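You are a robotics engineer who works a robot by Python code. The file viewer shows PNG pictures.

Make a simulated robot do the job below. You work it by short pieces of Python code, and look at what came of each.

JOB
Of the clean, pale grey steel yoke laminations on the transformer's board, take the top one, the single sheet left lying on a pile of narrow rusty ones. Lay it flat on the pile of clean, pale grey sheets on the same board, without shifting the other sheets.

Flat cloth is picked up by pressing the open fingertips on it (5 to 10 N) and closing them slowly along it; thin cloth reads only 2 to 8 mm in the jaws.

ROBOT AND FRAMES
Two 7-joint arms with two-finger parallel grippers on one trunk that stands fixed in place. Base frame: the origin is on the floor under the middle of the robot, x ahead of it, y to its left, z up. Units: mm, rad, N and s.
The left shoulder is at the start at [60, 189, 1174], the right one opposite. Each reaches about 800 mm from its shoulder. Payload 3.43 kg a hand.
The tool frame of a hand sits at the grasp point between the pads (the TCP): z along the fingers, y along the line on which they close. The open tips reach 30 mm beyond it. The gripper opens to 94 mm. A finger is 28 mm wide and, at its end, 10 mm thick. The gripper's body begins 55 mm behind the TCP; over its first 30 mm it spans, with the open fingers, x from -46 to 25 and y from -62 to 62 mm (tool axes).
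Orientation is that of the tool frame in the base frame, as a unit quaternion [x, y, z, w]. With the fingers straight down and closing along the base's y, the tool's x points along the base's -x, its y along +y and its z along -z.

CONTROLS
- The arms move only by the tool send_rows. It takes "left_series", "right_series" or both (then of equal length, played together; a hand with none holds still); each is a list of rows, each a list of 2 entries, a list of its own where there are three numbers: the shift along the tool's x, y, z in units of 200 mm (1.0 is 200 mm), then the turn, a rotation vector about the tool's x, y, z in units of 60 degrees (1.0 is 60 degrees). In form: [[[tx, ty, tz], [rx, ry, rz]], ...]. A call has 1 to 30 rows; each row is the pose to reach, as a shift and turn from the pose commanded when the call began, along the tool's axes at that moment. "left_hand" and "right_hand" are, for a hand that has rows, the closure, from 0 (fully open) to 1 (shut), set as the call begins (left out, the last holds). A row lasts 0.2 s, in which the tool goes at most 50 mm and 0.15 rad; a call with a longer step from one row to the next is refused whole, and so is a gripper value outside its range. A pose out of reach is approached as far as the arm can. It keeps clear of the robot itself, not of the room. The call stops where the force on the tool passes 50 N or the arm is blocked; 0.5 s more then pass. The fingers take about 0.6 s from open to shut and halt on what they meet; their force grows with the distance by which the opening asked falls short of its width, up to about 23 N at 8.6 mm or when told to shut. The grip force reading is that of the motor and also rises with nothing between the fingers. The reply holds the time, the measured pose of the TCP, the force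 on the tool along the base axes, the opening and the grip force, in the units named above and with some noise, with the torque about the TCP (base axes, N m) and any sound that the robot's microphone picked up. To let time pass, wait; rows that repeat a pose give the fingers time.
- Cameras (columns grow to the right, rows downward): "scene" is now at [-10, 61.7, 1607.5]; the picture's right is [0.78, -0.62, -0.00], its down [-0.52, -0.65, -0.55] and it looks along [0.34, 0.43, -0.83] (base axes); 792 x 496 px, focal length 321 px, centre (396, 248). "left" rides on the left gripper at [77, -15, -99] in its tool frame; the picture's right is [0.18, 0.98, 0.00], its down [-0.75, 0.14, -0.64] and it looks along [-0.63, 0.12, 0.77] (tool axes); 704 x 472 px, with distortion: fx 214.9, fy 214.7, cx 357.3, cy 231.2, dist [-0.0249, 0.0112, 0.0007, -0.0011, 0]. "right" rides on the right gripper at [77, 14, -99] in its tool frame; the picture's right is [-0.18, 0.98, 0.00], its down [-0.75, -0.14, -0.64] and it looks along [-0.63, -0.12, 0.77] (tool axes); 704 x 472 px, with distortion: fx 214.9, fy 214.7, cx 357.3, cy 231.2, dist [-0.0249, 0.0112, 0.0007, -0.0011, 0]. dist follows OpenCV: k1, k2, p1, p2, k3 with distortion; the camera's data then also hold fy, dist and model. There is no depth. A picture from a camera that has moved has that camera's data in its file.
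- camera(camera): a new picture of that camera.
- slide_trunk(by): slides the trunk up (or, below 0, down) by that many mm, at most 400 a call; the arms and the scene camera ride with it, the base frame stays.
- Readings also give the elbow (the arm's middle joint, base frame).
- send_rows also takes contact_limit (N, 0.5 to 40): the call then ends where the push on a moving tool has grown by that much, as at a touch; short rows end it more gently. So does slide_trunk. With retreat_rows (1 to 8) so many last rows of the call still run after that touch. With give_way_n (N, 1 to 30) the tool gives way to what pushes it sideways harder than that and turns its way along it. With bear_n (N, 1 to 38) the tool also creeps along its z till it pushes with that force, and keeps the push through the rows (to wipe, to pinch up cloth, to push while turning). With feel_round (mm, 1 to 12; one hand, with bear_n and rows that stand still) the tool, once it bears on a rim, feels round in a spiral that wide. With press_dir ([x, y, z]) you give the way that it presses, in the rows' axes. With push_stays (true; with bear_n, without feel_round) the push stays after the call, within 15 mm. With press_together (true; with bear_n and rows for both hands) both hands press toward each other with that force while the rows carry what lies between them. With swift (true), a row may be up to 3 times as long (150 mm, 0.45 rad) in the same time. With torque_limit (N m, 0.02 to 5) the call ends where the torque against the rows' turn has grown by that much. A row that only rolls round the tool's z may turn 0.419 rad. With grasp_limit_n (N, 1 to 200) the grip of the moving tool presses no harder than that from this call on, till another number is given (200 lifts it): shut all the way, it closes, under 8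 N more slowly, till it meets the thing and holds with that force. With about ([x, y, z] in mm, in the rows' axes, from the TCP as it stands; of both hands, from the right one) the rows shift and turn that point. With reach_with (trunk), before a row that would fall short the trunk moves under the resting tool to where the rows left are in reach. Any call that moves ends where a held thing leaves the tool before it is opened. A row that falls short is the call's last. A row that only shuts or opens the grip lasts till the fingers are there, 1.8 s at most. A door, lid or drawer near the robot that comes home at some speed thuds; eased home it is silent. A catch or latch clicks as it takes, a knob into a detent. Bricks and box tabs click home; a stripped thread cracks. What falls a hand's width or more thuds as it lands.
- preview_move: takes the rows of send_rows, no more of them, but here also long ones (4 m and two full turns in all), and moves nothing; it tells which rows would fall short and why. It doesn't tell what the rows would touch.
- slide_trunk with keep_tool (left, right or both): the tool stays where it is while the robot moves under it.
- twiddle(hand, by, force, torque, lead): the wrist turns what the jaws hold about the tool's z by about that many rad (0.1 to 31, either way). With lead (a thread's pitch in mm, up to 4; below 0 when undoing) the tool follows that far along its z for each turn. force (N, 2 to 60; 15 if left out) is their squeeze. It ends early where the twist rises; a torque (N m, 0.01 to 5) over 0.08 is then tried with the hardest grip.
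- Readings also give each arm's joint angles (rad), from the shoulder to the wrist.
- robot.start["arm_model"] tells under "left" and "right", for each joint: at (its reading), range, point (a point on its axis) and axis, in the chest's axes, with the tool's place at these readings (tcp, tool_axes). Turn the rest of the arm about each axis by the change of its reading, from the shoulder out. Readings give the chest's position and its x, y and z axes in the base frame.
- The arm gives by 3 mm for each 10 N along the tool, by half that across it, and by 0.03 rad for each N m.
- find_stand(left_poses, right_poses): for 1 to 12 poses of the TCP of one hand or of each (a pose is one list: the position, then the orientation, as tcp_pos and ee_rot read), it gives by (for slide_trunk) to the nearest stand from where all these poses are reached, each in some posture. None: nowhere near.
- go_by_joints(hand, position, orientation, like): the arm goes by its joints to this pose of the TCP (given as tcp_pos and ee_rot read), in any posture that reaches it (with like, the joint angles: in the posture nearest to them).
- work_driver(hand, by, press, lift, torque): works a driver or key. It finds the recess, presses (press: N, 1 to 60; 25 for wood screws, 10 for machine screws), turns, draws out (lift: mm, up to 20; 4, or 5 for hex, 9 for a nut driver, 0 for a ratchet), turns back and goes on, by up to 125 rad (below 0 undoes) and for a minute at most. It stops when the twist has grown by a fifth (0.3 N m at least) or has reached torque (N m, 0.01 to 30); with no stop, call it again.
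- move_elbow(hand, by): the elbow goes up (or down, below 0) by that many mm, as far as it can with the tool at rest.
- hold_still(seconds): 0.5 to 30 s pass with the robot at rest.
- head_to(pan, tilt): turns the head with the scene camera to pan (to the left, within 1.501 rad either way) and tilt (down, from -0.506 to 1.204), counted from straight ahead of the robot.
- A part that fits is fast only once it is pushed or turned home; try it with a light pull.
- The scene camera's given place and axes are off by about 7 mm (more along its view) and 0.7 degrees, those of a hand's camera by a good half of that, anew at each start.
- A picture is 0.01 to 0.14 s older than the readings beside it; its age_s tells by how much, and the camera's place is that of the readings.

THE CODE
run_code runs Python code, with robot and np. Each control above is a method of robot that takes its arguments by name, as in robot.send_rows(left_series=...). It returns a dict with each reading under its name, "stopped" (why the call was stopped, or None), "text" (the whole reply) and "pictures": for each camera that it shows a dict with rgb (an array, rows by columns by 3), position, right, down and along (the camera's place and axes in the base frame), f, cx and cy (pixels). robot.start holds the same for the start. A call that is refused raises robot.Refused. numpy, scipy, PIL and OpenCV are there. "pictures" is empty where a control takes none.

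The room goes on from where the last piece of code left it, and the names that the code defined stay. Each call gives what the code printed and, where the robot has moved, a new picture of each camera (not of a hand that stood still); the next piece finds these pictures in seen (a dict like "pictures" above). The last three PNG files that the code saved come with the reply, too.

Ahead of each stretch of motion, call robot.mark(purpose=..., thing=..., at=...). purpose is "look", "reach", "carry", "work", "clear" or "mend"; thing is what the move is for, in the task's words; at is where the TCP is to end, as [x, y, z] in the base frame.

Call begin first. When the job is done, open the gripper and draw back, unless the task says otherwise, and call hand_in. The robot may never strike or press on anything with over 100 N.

Request:
begin()

```text
The code runs in /workdir/runs/start0.
time_s: 0.0
left_tcp_pos: [355.4, 465.0, 924.5]
left_ee_rot: [0.001, 1.0, -0.001, -0.001]
left_ft_force: [0.2, 0.2, 0.4]
left_ft_torque: [-0.01, 0.0, 0.01]
left_width: 94.2
left_finger_force: 0.1
left_joint angles: [0.752, 0.654, 0.337, 1.688, 0.0, 0.463, -0.752]
left_elbow: [241.2, 359.0, 1355.5]
right_tcp_pos: [459.6, 64.9, 949.6]
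right_ee_rot: [0.001, 1.0, -0.001, -0.001]
right_ft_force: [0.1, 0.3, 1.0]
right_ft_torque: [-0.03, 0.0, 0.02]
right_width: 94.1
right_finger_force: 0.0
right_joint angles: [-0.564, 0.778, 0.269, 1.377, 0.0, 0.717, 0.564]
right_elbow: [286.2, -45.7, 1336.6]
trunk travel left (down, up): [-746.0, 244.0]
chest position: [2.9, 1.5, 1173.1]
chest axes: [[1.0, 0.0002, -0.002], [-0.0002, 1.0, -0.0016], [0.002, 0.0016, 1.0]]
head pan, tilt: [0.901, 0.981]
at 0 s; pictures: scene, right, left
```

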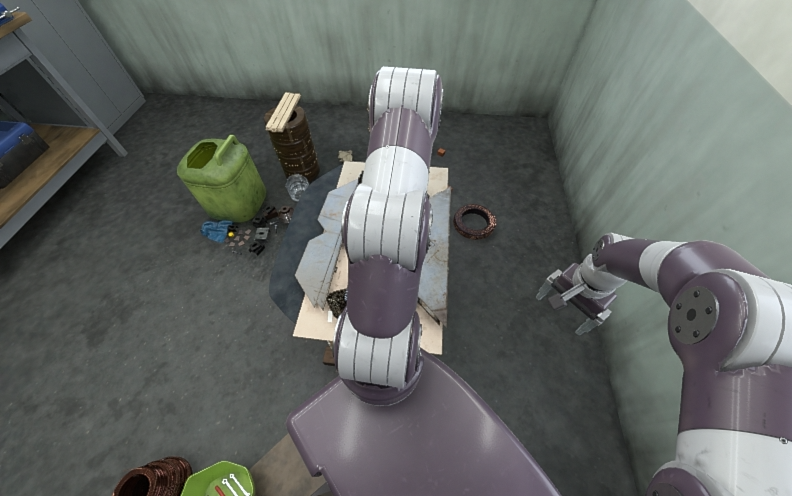

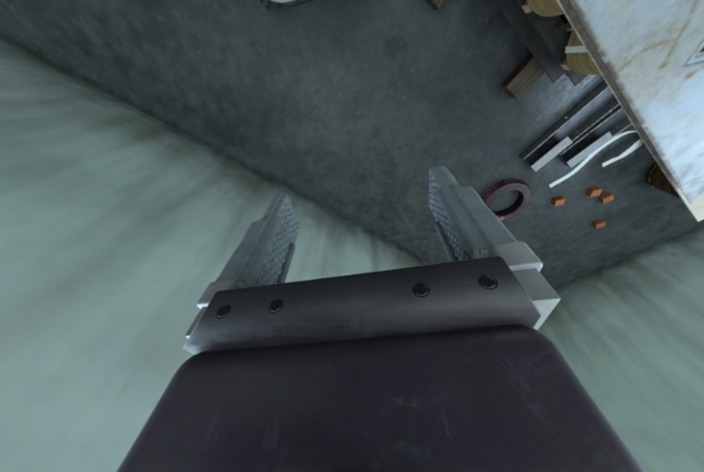

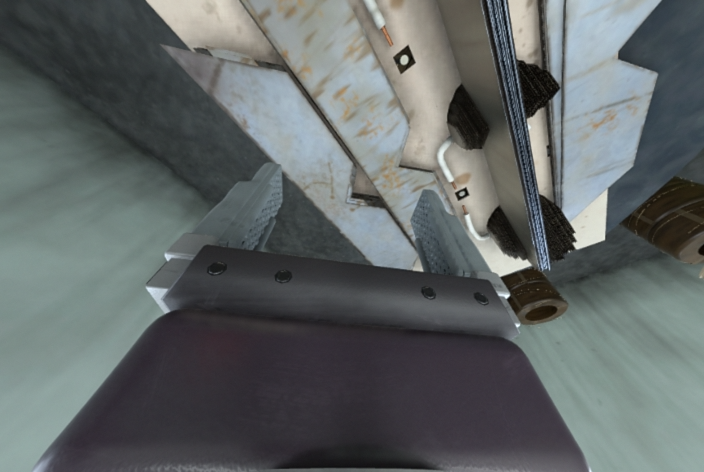

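```python
from PIL import Image
import cv2, json
S=robot.start
print(S.keys())
for k,p in S['pictures'].items():
    print(k,{a:(b if a!='rgb' else b.shape) for a,b in p.items()})
print(S['arm_model'])
def save(p,name,box=None,s=2):
    im=Image.fromarray(p['rgb'] if isinstance(p,dict) else p)
    if box: im=im.crop(box)
    im=im.resize((int(im.width*s),int(im.height*s)),Image.LANCZOS); im.save(name)
save(S['pictures']['scene'],'a.png',(250,120,520,390),4)
save(S['pictures']['left'],'b.png',(130,0,704,330),2.6)
save(S['pictures']['right'],'c.png',(440,0,704,260),4)
```

```text
dict_keys(['stopped', 'text', 'time_s', 'left_tcp_pos', 'left_ee_rot', 'left_ft_force', 'left_ft_torque', 'left_width', 'left_finger_force', 'left_joint angles', 'left_elbow', 'right_tcp_pos', 'right_ee_rot', 'right_ft_force', 'right_ft_torque', 'right_width', 'right_finger_force', 'right_joint angles', 'right_elbow', 'trunk travel left (down, up)', 'chest position', 'chest axes', 'head pan, tilt', 'pictures', 'arm_model'])
scene {'position': array([ -10. ,   61.7, 1607.5]), 'right': array([ 7.837e-01, -6.212e-01, -5.000e-04]), 'down': array([-0.5175, -0.6524, -0.5537]), 'along': array([ 0.3436,  0.4342, -0.8327]), 'f': 320.9, 'cx': 396.0, 'cy': 248.0, 'age_s': 0.032, 'rgb': (496, 792, 3)}
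right {'position': array([ 383.3,   78.9, 1048.8]), 'right': array([ 0.1833,  0.9831, -0.0017]), 'down': array([ 0.7545, -0.1396,  0.6413]), 'along': array([ 0.6302, -0.1189, -0.7672]), 'f': 214.9, 'cx': 357.3, 'cy': 231.2, 'fy': 214.7, 'dist': array([-0.0249,  0.0112,  0.0007, -0.0011,  0.    ]), 'model': 'radial', 'age_s': 0.034, 'rgb': (472, 704, 3)}
left {'position': array([ 277.8,  449.8, 1023.5]), 'right': array([-1.831e-01,  9.830e-01, -7.000e-04]), 'down': array([0.7548, 0.1411, 0.6405]), 'along': array([ 0.6299,  0.1168, -0.7679]), 'f': 214.9, 'cx': 357.3, 'cy': 231.2, 'fy': 214.7, 'dist': array([-0.0249,  0.0112,  0.0007, -0.0011,  0.    ]), 'model': 'radial', 'age_s': 0.039, 'rgb': (472, 704, 3)}
{'left': {'at': [0.75171, 0.65415, 0.33755, 1.68704, 0.00035, 0.46181, -0.75189], 'range': [[-2.25147, 2.25147], [-0.31416, 2.70526], [-0.45379, 1.65806], [0.03491, 2.56563], [-2.86234, 2.86234], [-2.00713, 0.95993], [-3.00197, 3.00197]], 'point': [[57.9, 187.1, -99.2], [57.7, 186.9, 0.8], [128.0, 252.7, 127.0], [238.8, 356.3, 185.3], [289.8, 404.0, 123.5], [350.2, 460.3, -40.9], [350.4, 460.5, -110.9]], 'axis': [[-0.002, -0.0016, 1.0], [-0.6829, 0.7306, -0.0002], [-0.6829, 0.7306, -0.0002], [-0.6829, 0.7306, -0.0002], [-0.328, -0.3064, 0.8936], [-0.6831, 0.7303, -0.0003], [-0.0029, -0.0023, 1.0]], 'slides': [False, False, False, False, False, False, False], 'tcp': [350.8, 460.8, -245.9], 'tool_axes': [[-1.0, -0.0002, -0.0029], [-0.0002, 1.0, 0.0023], [0.0029, 0.0023, -1.0]]}, 'right': {'at': [-0.56357, 0.77807, 0.26861, 1.37619, 0.0, 0.7175, 0.56339], 'range': [[-2.25147, 2.25147], [-0.31416, 2.70526], [-0.45379, 1.65806], [0.03491, 2.56563], [-2.86234, 2.86234], [-2.00713, 0.95993], [-3.00197, 3.00197]], 'point': [[57.9, -190.6, -99.8], [57.7, -190.7, 0.2], [151.7,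 -131.4, 113.5], [282.4, -48.8, 163.4], [352.7, -4.4, 121.3], [455.4, 60.6, -16.9], [455.6, 60.7, -86.9]], 'axis': [[0.002, 0.0016, -1.0], [-0.5341, 0.8454, 0.0003], [-0.5341, 0.8454, 0.0003], [-0.5341, 0.8454, 0.0003], [0.5581, 0.3529, -0.751], [-0.5342, 0.8454, 0.0003], [0.003, 0.0022, -1.0]], 'slides': [False, False, False, False, False, False, False], 'tcp': [456.0, 61.0, -221.9], 'tool_axes': [[-1.0, -0.0002, -0.003], [-0.0002, 1.0, 0.0022], [0.003, 0.0022, -1.0]]}}
at 0 s; pictures: a.png, b.png, c.png
```

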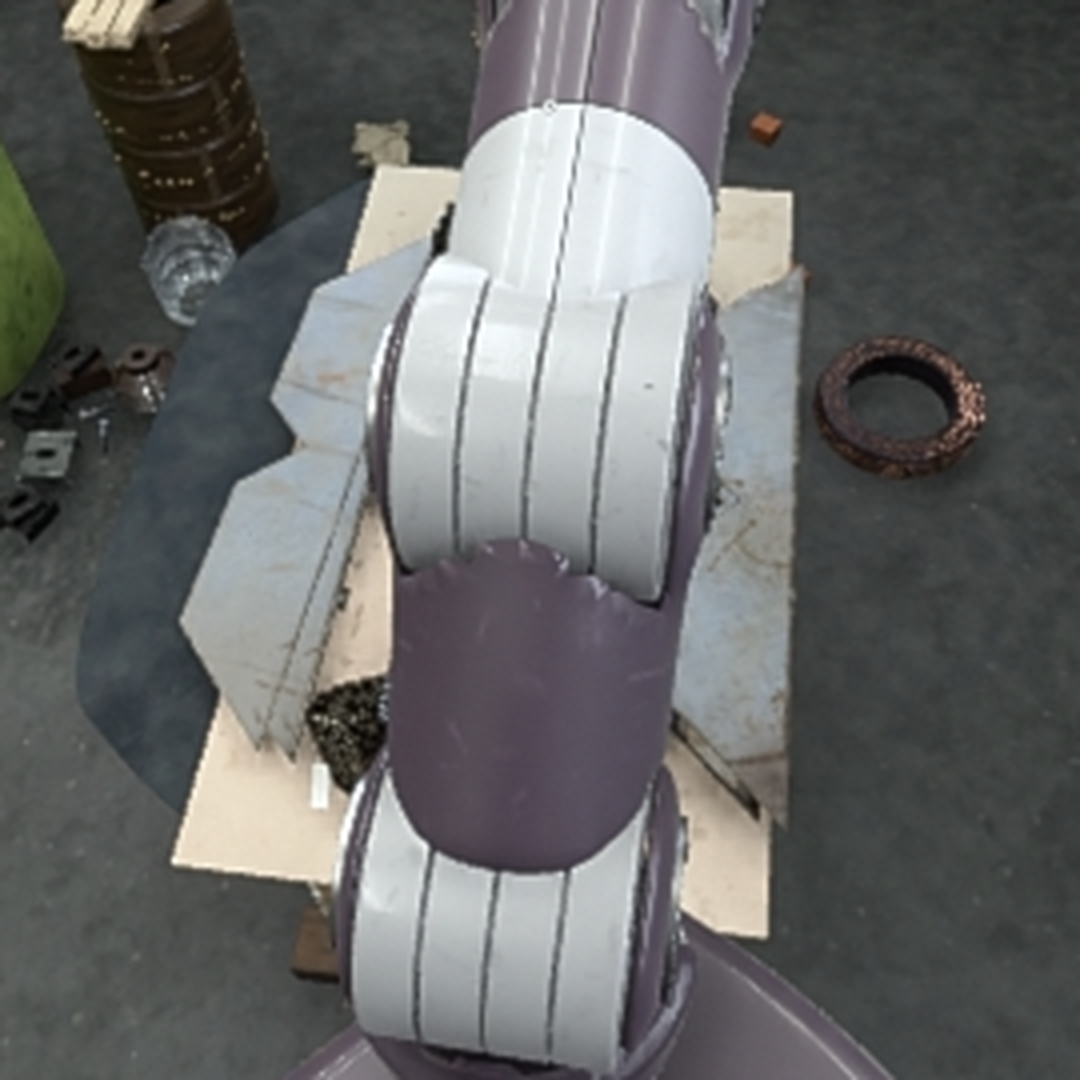

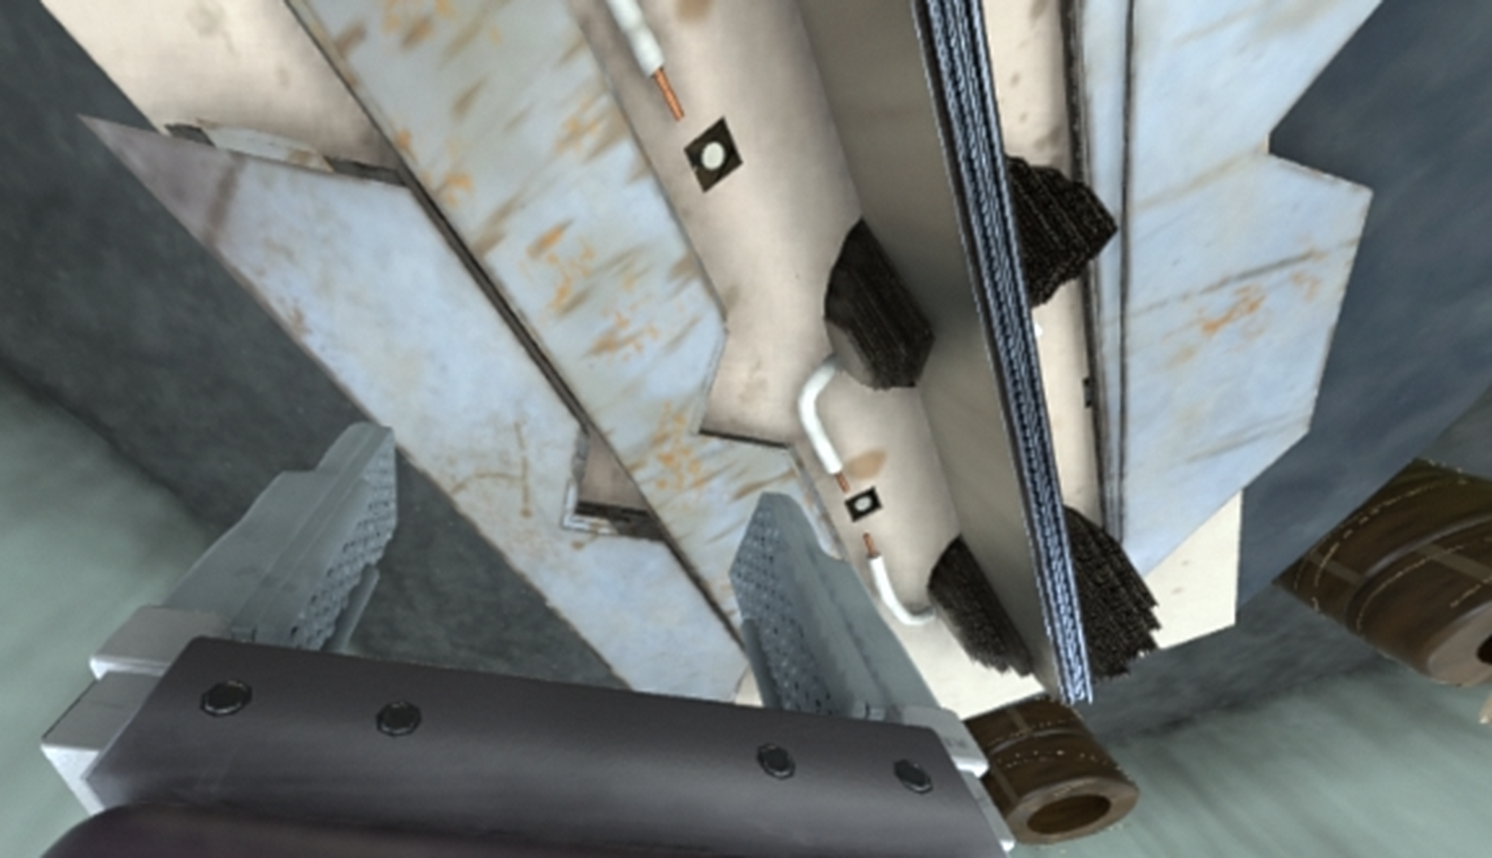

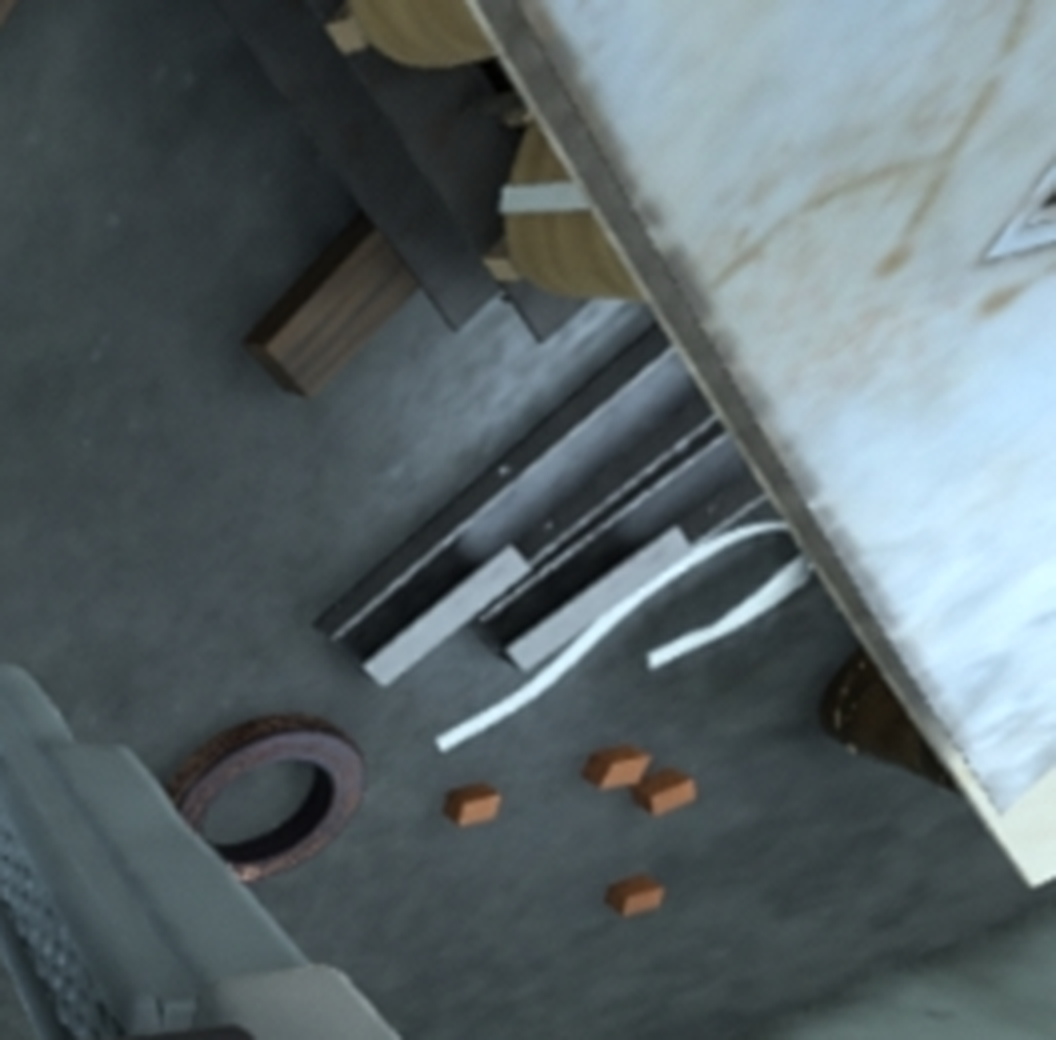

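```python
from scipy.spatial.transform import Rotation as Rot
def Kd(p):
    K=np.array([[p['f'],0,p['cx']],[0,p.get('fy',p['f']),p['cy']],[0,0,1.]])
    return K,np.array(p.get('dist',np.zeros(5)),float)
def Rm(p): return np.array([p['right'],p['down'],p['along']],float)
def ray(p,uv):
    K,d=Kd(p)
    n=cv2.undistortPointsIter(np.array([[uv]],float),K,d,None,None,(3,100,1e-9))[0,0]
    v=Rm(p).T@np.array([n[0],n[1],1.]); return np.array(p['position'],float),v/np.linalg.norm(v)
def onz(p,uv,z):
    o,v=ray(p,uv); return o+v*(z-o[2])/v[2]
def tri(obs):
    A=np.zeros((3,3));b=np.zeros(3);rs=[]
    for p,uv in obs:
        o,v=ray(p,uv);M=np.eye(3)-np.outer(v,v);A+=M;b+=M@o;rs.append((o,M))
    x=np.linalg.solve(A,b); return x,[float(np.round(np.linalg.norm(M@(x-o)),1)) for o,M in rs]
def proj(p,X):
    X=np.atleast_2d(np.array(X,float));K,d=Kd(p)
    c=(X-p['position'])@Rm(p).T
    x=c[:,0]/c[:,2];y=c[:,1]/c[:,2];r2=x*x+y*y
    k=1+d[0]*r2+d[1]*r2*r2+d[4]*r2**3
    xd=x*k+2*d[2]*x*y+d[3]*(r2+2*x*x); yd=y*k+d[2]*(r2+2*y*y)+2*d[3]*x*y
    uv=np.stack([K[0,0]*xd+K[0,2],K[1,1]*yd+K[1,2]],1); uv[c[:,2]<=1]=-1e4
    return uv
np.set_printoptions(precision=1,suppress=True)
P0=S['pictures'];sc,lc,rc=P0['scene'],P0['left'],P0['right']
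a=lambda x,y:(250+x/4-.375,120+y/4-.375); b=lambda x,y:(130+x/2.6-.3,y/2.6-.3); c=lambda x,y:(440+x/4-.375,y/4-.375)
print('near tip',tri([(sc,a(787,828)),(lc,b(80,117))]))
print('left pile notch',tri([(sc,a(295,447)),(lc,b(1268,150))]))
print('left pile c1',tri([(sc,a(271,400)),(lc,b(1372,190))]))
print('left pile c2',tri([(sc,a(314,289)),(lc,b(1309,430))]))
print('board far left',tri([(sc,a(378,166)),(lc,b(1235,624))]))
print('board far right',tri([(sc,a(792,191)),(rc,c(1030,886))]))
print('far tip',tri([(sc,a(803,265)),(rc,c(1003,815))]))
print('notch',tri([(lc,b(561,527)),(rc,c(985,262))]))
```

```text
near tip (array([309.8, 227.3, 699.3]), [1.1, 1.1])
left pile notch (array([218.6, 781.5, 662. ]), [3.4, 3.4])
left pile c1 (array([226. , 828.8, 679.2]), [3.6, 3.6])
left pile c2 (array([328.8, 914.5, 687.5]), [3.4, 3.4])
board far left (array([ 473. , 1017.5,  691. ]), [3.3, 3.3])
board far right (array([776.5, 716.8, 694.7]), [2.0, 2.0])
far tip (array([689.5, 613.7, 727.7]), [0.3, 0.3])
notch (array([470.4, 465.4, 717.9]), [0.2, 0.2])
at 0 s; pictures: none, as the robot has not moved
```

```python
def ortho(p,z,o,eu,ev,ur,vr,s=1.0,grid=50):
    # image: columns = u, rows = -v
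    us=np.arange(ur[0],ur[1],1/s);vs=np.arange(vr[1],vr[0],-1/s)
    U,V=np.meshgrid(us,vs)
    X=np.array([o[0],o[1],z])+U[...,None]*np.array(eu)+V[...,None]*np.array(ev)
    uv=proj(p,X.reshape(-1,3)).reshape(U.shape+(2,)).astype(np.float32)
    im=cv2.remap(p['rgb'],uv[...,0],uv[...,1],cv2.INTER_CUBIC)
    im=np.ascontiguousarray(im)
    if grid:
        for u in range(int(np.ceil(ur[0]/grid))*grid,int(ur[1]),grid):
            x=int(round((u-ur[0])*s));cv2.putText(im,str(u),(x-12,12),0,0.38,(255,255,0),1)
            for v in range(int(np.ceil(vr[0]/grid))*grid,int(vr[1]),grid):
                y=int(round((vr[1]-v)*s));cv2.drawMarker(im,(x,y),(255,0,0),0,5,1)
        for v in range(int(np.ceil(vr[0]/grid))*grid,int(vr[1]),grid):
            y=int(round((vr[1]-v)*s));cv2.putText(im,str(v),(0,y+4),0,0.38,(255,255,0),1)
    return im
for n,p in (('a',sc),('b',lc),('c',rc)):
    Image.fromarray(ortho(p,710,(0,0),(1,0,0),(0,1,0),(-200,900),(100,1100),1.0,100)).save(n+'.png')
```

```text
at 0 s; pictures: a.png, b.png, c.png
```

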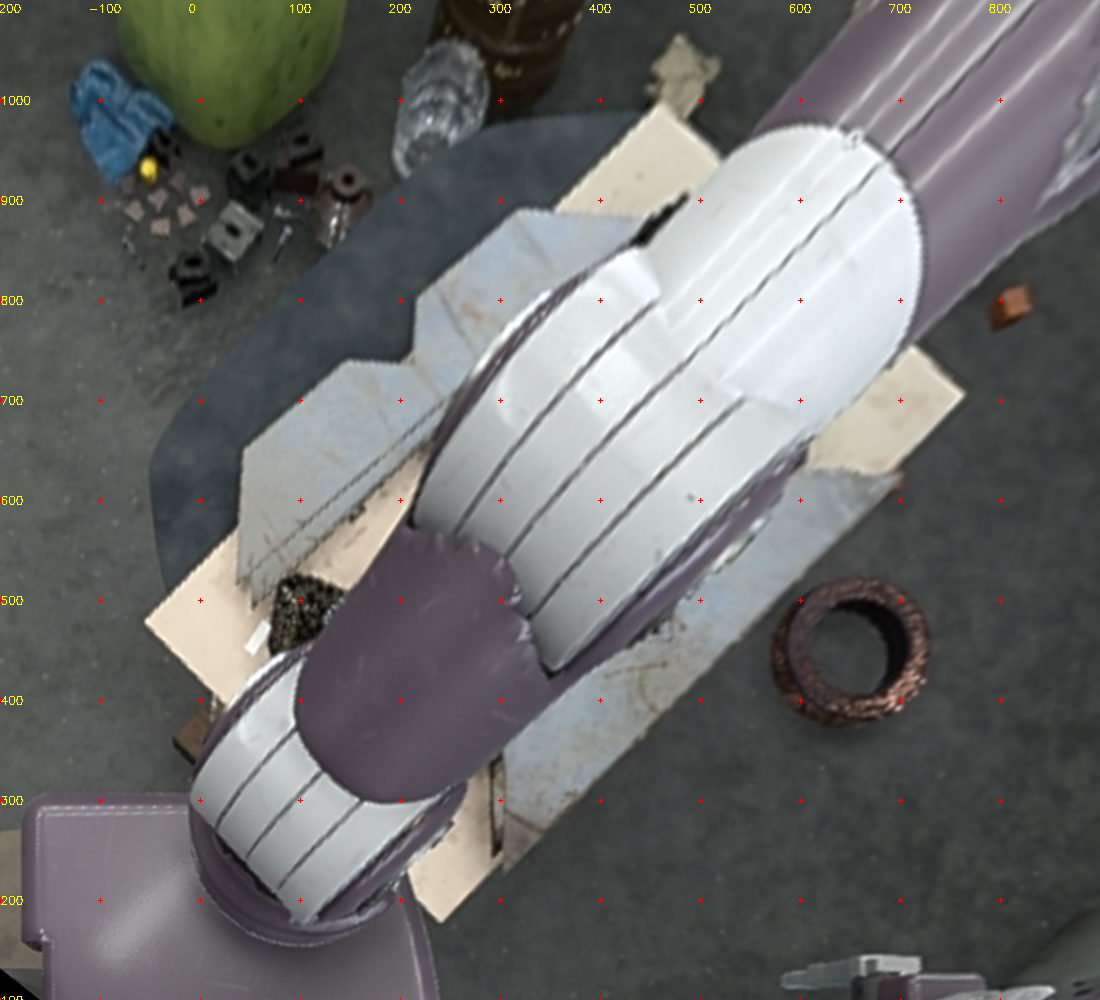

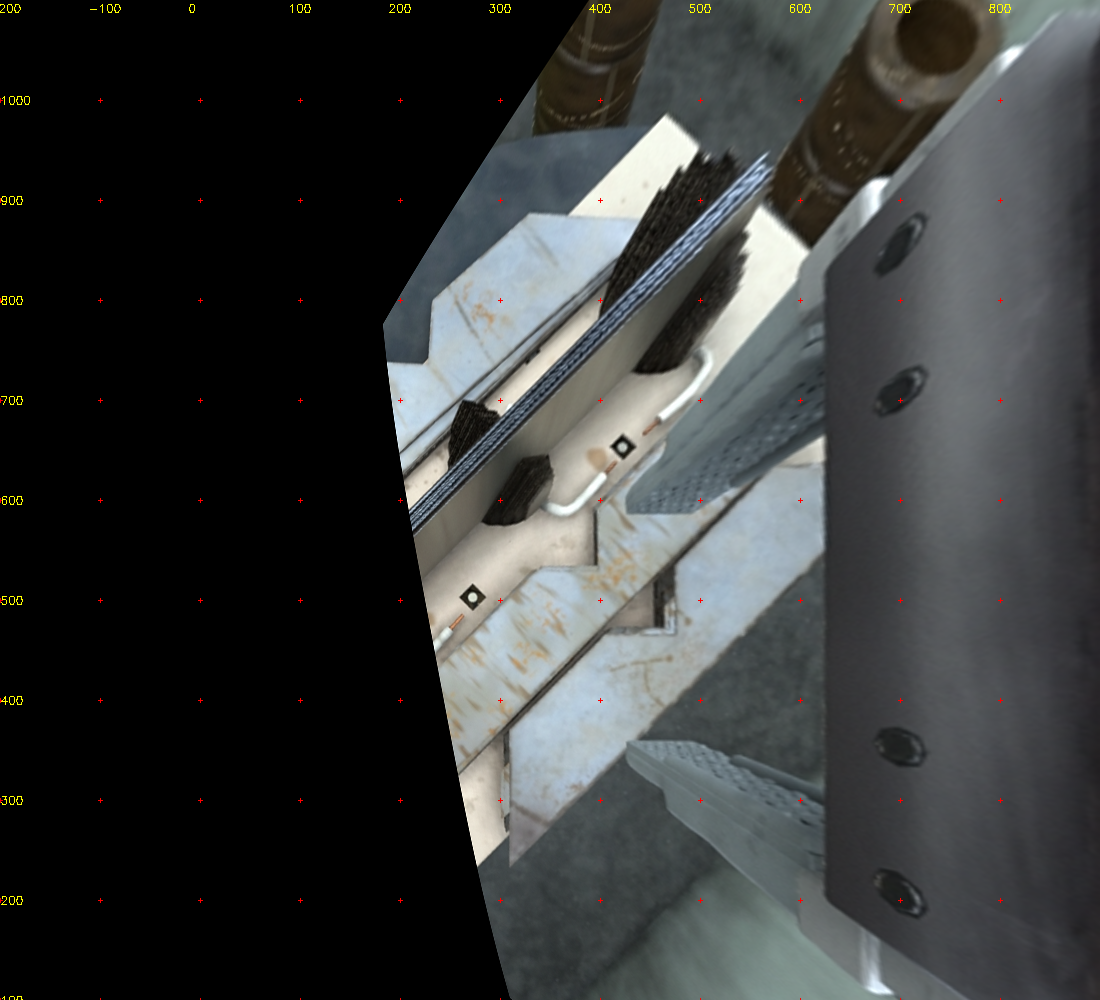

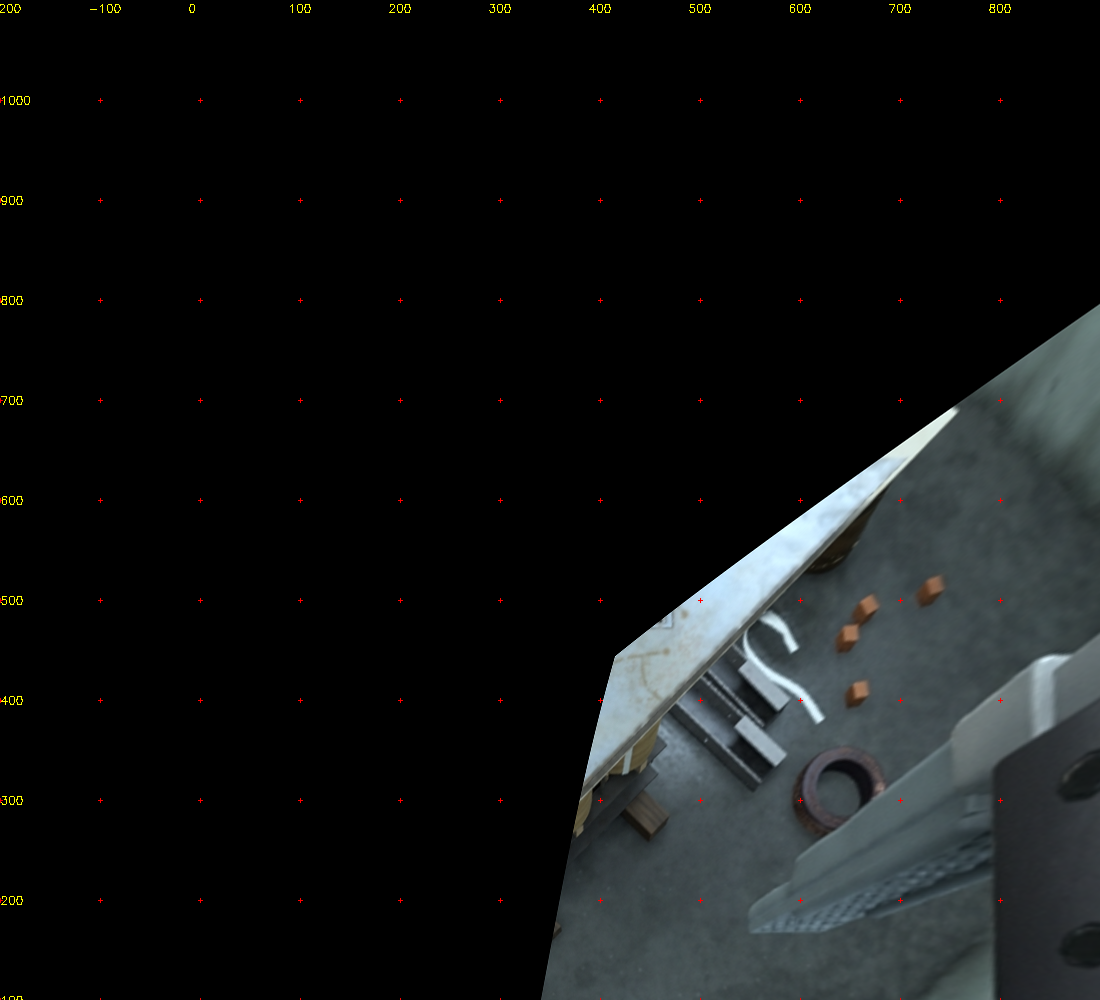

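```python
def Rtool(yaw,tilt=0,roll=0):
    # fingers down; yaw about base z; tilt>0 leans fingertips forward (away from robot) ; roll about tool x
    R0=np.diag([-1.,1,-1])
    return Rot.from_euler('z',yaw,degrees=True).as_matrix()@Rot.from_euler('y',-tilt,degrees=True).as_matrix()@Rot.from_euler('x',roll,degrees=True).as_matrix()@R0
q=lambda R:Rot.from_matrix(R).as_quat().tolist()
print(Rtool(45,20)*100)
for t in (0,5,10,15,20,30):
    r=robot.find_stand(left_poses=[[485,450,740]+q(Rtool(45,t)),[485,450,900]+q(Rtool(45,t)),[240,730,900]+q(Rtool(41,t)),[240,730,730]+q(Rtool(41,t))])
    print(t,r['text'])
def avg(cam,n=8):
    ps=[robot.camera(camera=cam)['pictures'][cam] for i in range(n)]
    p=dict(ps[-1]); p['rgb']=np.clip(np.mean([x['rgb'].astype(float) for x in ps],0)+.5,0,255).astype(np.uint8)
    for k in('position','right','down','along'): p[k]=np.mean([x[k] for x in ps],0)
    return p
L0=avg('left');R0=avg('right');S0=avg('scene')
save(L0,'a.png',(280,100,460,250),7)
save(L0,'b.png',(500,0,704,280),4)
save(L0,'c.png',(140,0,340,140),6)
```

```text
[[-66.4 -70.7  24.2]
 [-66.4  70.7  24.2]
 [-34.2   0.  -94. ]]
0 by: None
5 by: None
10 by: -100.0
15 by: -100.0
20 by: -100.0
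30 by: -200.0
at 0 s; pictures: scene, a.png, b.png, c.png
```

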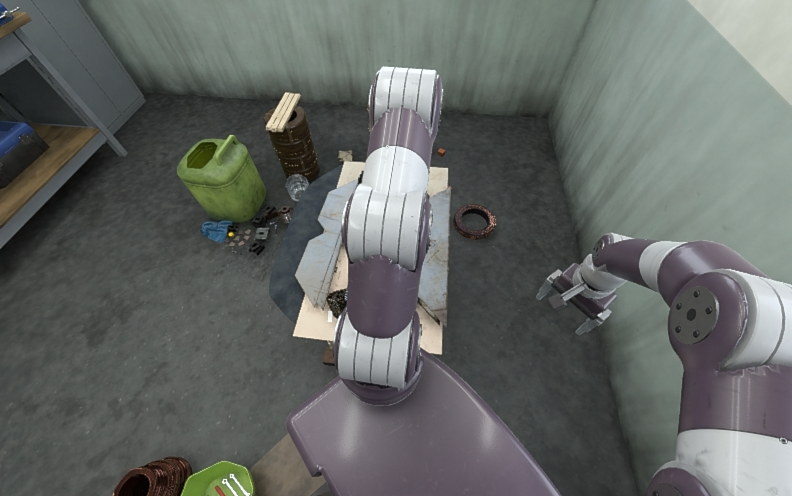

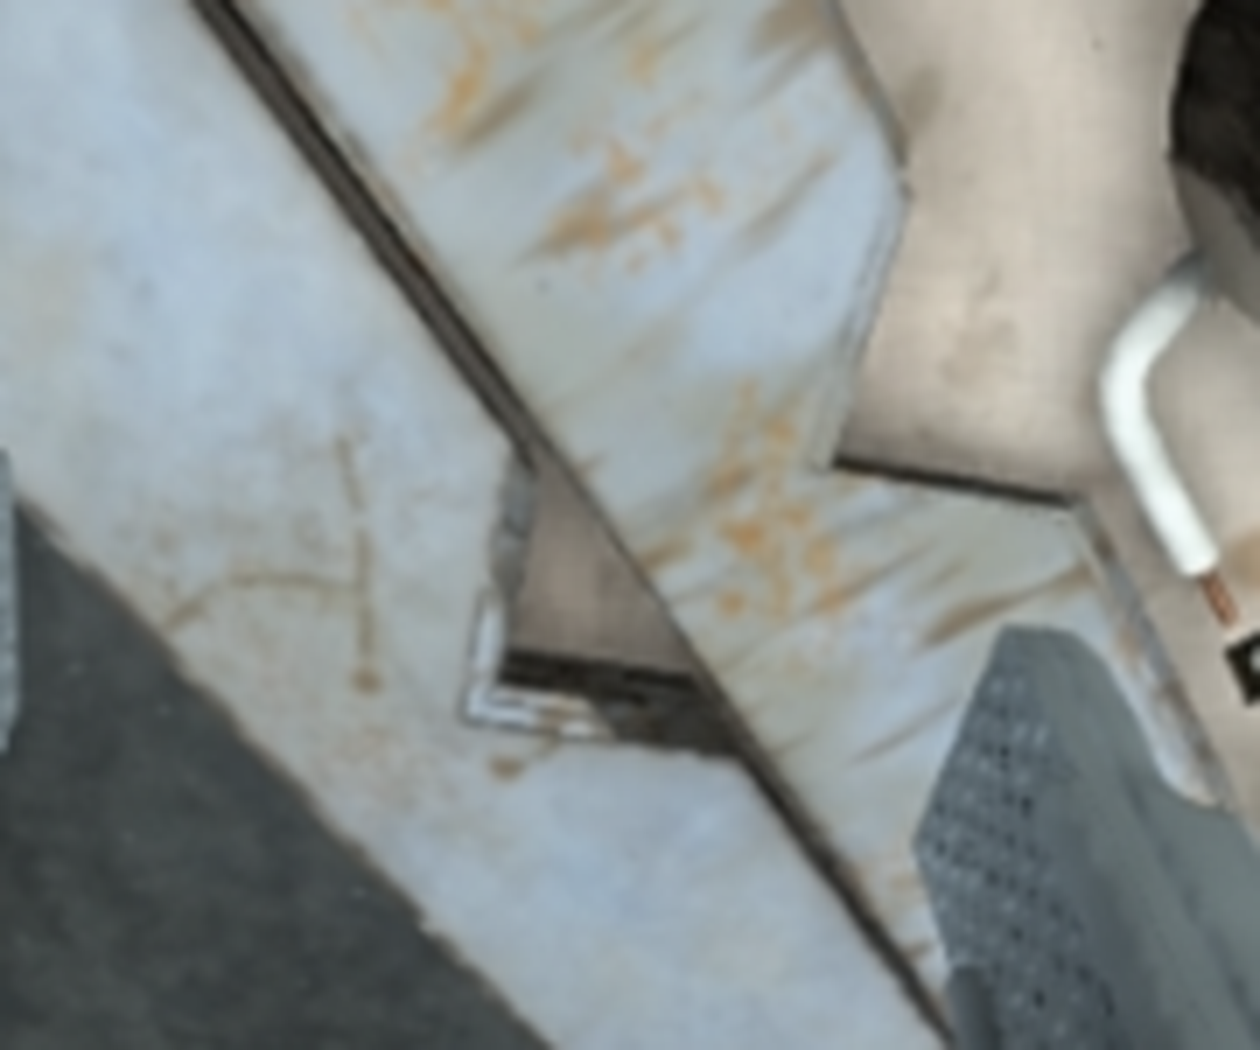

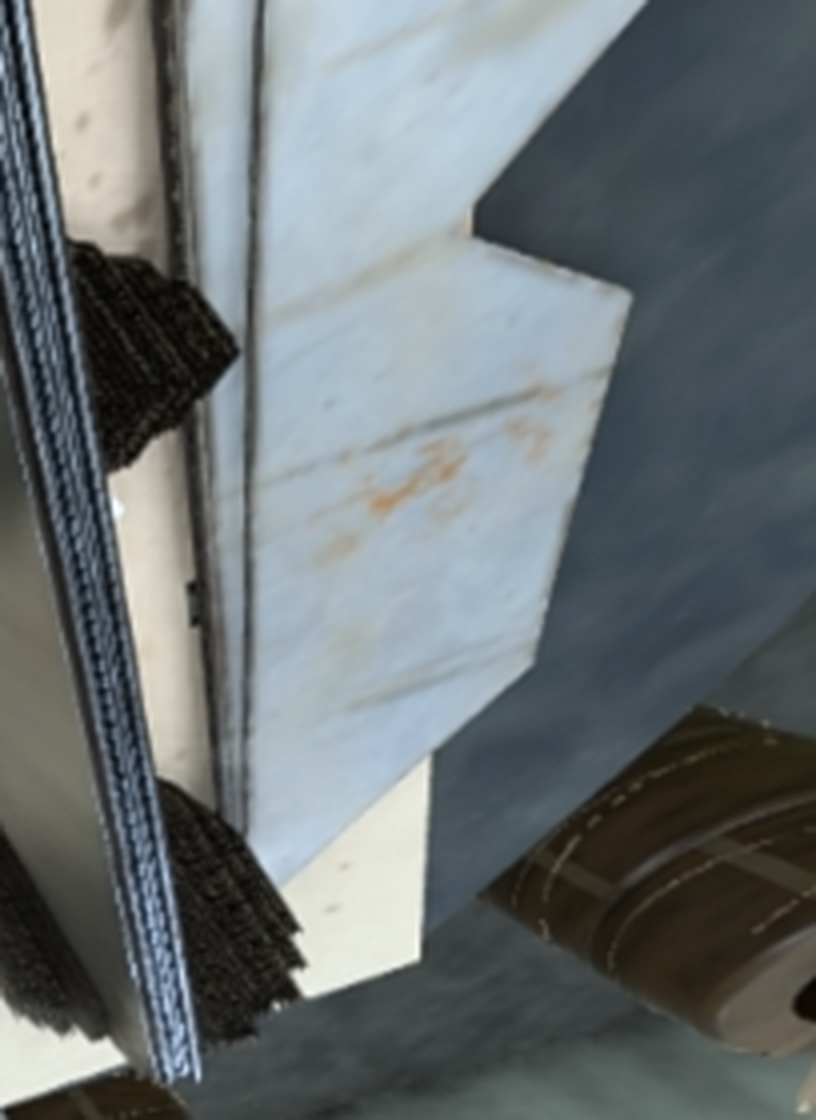

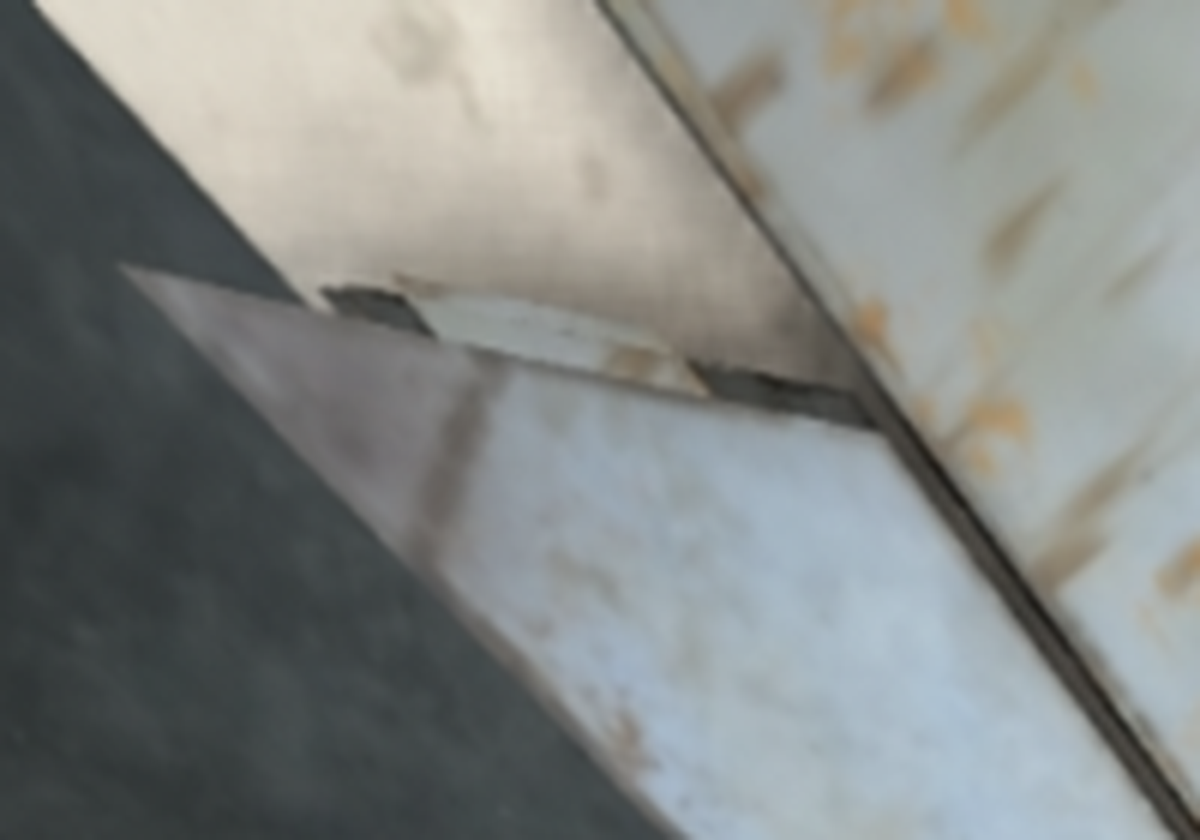

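```python
for t in (0,5,10,15):
  for pos,yaw in (([485,450,740],45),([485,450,880],45),([240,730,880],41),([240,730,730],41),([250,750,730],41)):
    print(t,pos,robot.find_stand(left_poses=[pos+q(Rtool(yaw,t))])['text'])
AM=S['arm_model']['left']
CH=np.array(S['chest position']);CA=np.array(S['chest axes'])
def fk(j,dz=0,allp=False):
    R=np.eye(3);t=np.zeros(3);pts=[]
    for i in range(7):
        p=np.array(AM['point'][i]);ax=np.array(AM['axis'][i]);ax/=np.linalg.norm(ax)
        pts.append(R@p+t)
        Ri=Rot.from_rotvec(ax*(j[i]-AM['at'][i])).as_matrix()
        t=t+R@(p-Ri@p);R=R@Ri
    P=CH+CA.T@(R@np.array(AM['tcp'])+t)+[0,0,dz];RR=CA.T@R@np.array(AM['tool_axes']).T
    if allp: return P,RR,[CH+CA.T@x+[0,0,dz] for x in pts]
    return P,RR
print(fk(S['left_joint angles']))
from scipy.optimize import least_squares
def ik(P,R,dz=0,j0=None):
    j0=np.array(S['left_joint angles'] if j0 is None else j0)
    lo,hi=np.array(AM['range']).T
    f=lambda j:np.r_[fk(j,dz)[0]-P,300*Rot.from_matrix(fk(j,dz)[1]@R.T).as_rotvec(),0.5*(j-j0)]
    s=least_squares(f,np.clip(j0,lo+.031,hi-.031),bounds=(lo+.03,hi-.03));return s.x,np.linalg.norm(s.fun[:6])
for t in (0,8,12,16,20):
  for dz in (-50,-100,-150):
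    print(t,dz,[round(ik(np.array(pos),Rtool(yaw,t),dz)[1],1) for pos,yaw in (([485,450,740],45),([485,450,880],45),([240,730,880],41),([240,730,730],41))])
```

```text
0 [485, 450, 740] by: -200.0
0 [485, 450, 880] by: -100.0
0 [240, 730, 880] by: None
0 [240, 730, 730] by: None
0 [250, 750, 730] by: None
5 [485, 450, 740] by: -200.0
5 [485, 450, 880] by: -100.0
5 [240, 730, 880] by: 0.0
5 [240, 730, 730] by: -200.0
5 [250, 750, 730] by: None
10 [485, 450, 740] by: -200.0
10 [485, 450, 880] by: 0.0
10 [240, 730, 880] by: -100.0
10 [240, 730, 730] by: -200.0
10 [250, 750, 730] by: -200.0
15 [485, 450, 740] by: -100.0
15 [485, 450, 880] by: 0.0
15 [240, 730, 880] by: -100.0
15 [240, 730, 730] by: -200.0
15 [250, 750, 730] by: -200.0
(array([352.7, 461.8, 925.8]), array([[-1., -0., -0.],
       [-0.,  1., -0.],
       [ 0., -0., -1.]]))
0 -50 [np.float64(0.0), np.float64(0.0), np.float64(15.4), np.float64(11.6)]
0 -100 [np.float64(0.0), np.float64(0.0), np.float64(25.2), np.float64(7.9)]
0 -150 [np.float64(0.0), np.float64(2.8), np.float64(38.3), np.float64(9.4)]
8 -50 [np.float64(0.0), np.float64(0.0), np.float64(0.0), np.float64(0.0)]
8 -100 [np.float64(0.0), np.float64(0.0), np.float64(0.0), np.float64(0.0)]
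8 -150 [np.float64(0.0), np.float64(0.0), np.float64(9.8), np.float64(0.0)]
12 -50 [np.float64(0.0), np.float64(0.0), np.float64(0.0), np.float64(0.0)]
12 -100 [np.float64(0.0), np.float64(0.0), np.float64(0.0), np.float64(0.0)]
12 -150 [np.float64(0.0), np.float64(0.0), np.float64(0.0), np.float64(0.0)]
16 -50 [np.float64(0.0), np.float64(0.0), np.float64(0.0), np.float64(0.0)]
16 -100 [np.float64(0.0), np.float64(0.0), np.float64(0.0), np.float64(0.0)]
16 -150 [np.float64(0.0), np.float64(0.0), np.float64(0.0), np.float64(0.0)]
20 -50 [np.float64(0.0), np.float64(0.0), np.float64(0.0), np.float64(0.0)]
20 -100 [np.float64(0.0), np.float64(0.0), np.float64(0.0), np.float64(0.0)]
20 -150 [np.float64(0.0), np.float64(0.0), np.float64(0.0), np.float64(0.0)]
at 0 s; pictures: scene
```

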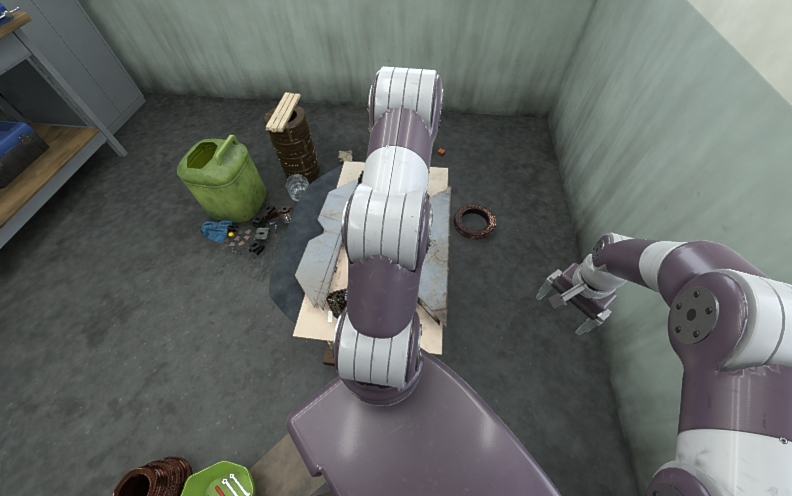

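```python
from scipy.spatial.transform import Slerp
from scipy.interpolate import CubicSpline, PchipInterpolator
CP=np.array(S['left_tcp_pos'],float);CR=Rot.from_quat(S['left_ee_rot']).as_matrix()
def torows(poses):
    return [[(CR.T@(P-CP)/200).tolist(),(Rot.from_matrix(CR.T@R).as_rotvec()/np.radians(60)).tolist()] for P,R in poses]
def line(P,R,step=30,rstep=0.09,n=None,ease=True):
    P=np.array(P,float);rv=Rot.from_matrix(CR.T@R).as_rotvec()
    if n is None: n=int(max(2,np.ceil(np.linalg.norm(P-CP)/step),np.ceil(np.linalg.norm(rv)/rstep)))
    ts=np.arange(1,n+1)/n
    if ease: ts=ts*ts*(3-2*ts)
    return [(CP+(P-CP)*t,CR@Rot.from_rotvec(rv*t).as_matrix()) for t in ts]
def rep(r):
    print({k:r[k] for k in r if k.startswith('left') or k in('stopped','time_s','chest position') or 'sound' in k})
    Rr=Rot.from_quat(r['left_ee_rot']).as_matrix()
    print('cmd',CP,'err',np.array(r['left_tcp_pos'])-CP,'rot err deg',np.degrees(Rot.from_matrix(Rr@CR.T).as_rotvec()))
def run(poses,**kw):
    global CP,CR,last
    r=robot.send_rows(left_series=torows(poses),**kw);last=r
    if r['stopped']: 
        print(r['text']);CP=np.array(r['left_tcp_pos'],float);CR=Rot.from_quat(r['left_ee_rot']).as_matrix()
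    else: CP,CR=poses[-1][0].copy(),poses[-1][1].copy()
    rep(r);return r
tgt=np.array([465,425,915.])
ps=line(tgt,Rtool(45,12))
print(robot.preview_move(left_series=torows(ps))['text'])
robot.mark(purpose='reach',thing='the single pale grey sheet on the pile of narrow rusty ones',at=tgt.tolist())
r=run(ps)
L1=avg('left');S1=avg('scene')
save(S1,'a.png',(250,120,520,390),4)
save(L1,'b.png',(130,0,704,330),2.6)
```

```text
every row is in reach
{'stopped': None, 'time_s': 3.0, 'left_tcp_pos': [463.2, 423.3, 916.6], 'left_ee_rot': [-0.381, 0.919, 0.039, 0.097], 'left_ft_force': [0.3, -0.3, -0.2], 'left_ft_torque': [0.04, -0.04, 0.01], 'left_width': 94.2, 'left_finger_force': 0.0, 'left_joint angles': [0.501, 0.719, 0.354, 1.562, -0.185, 0.304, 0.457], 'left_elbow': [287.5, 312.3, 1336.1], "left joints allow a turn about the tool's z of": [3.491, -2.443], 'chest position': [3.2, 1.2, 1173.1]}
cmd [465. 425. 915.] err [-1.8 -1.7  1.6] rot err deg [-0.1 -0.1  0. ]
at 3 s; pictures: scene, left, a.png, b.png
```

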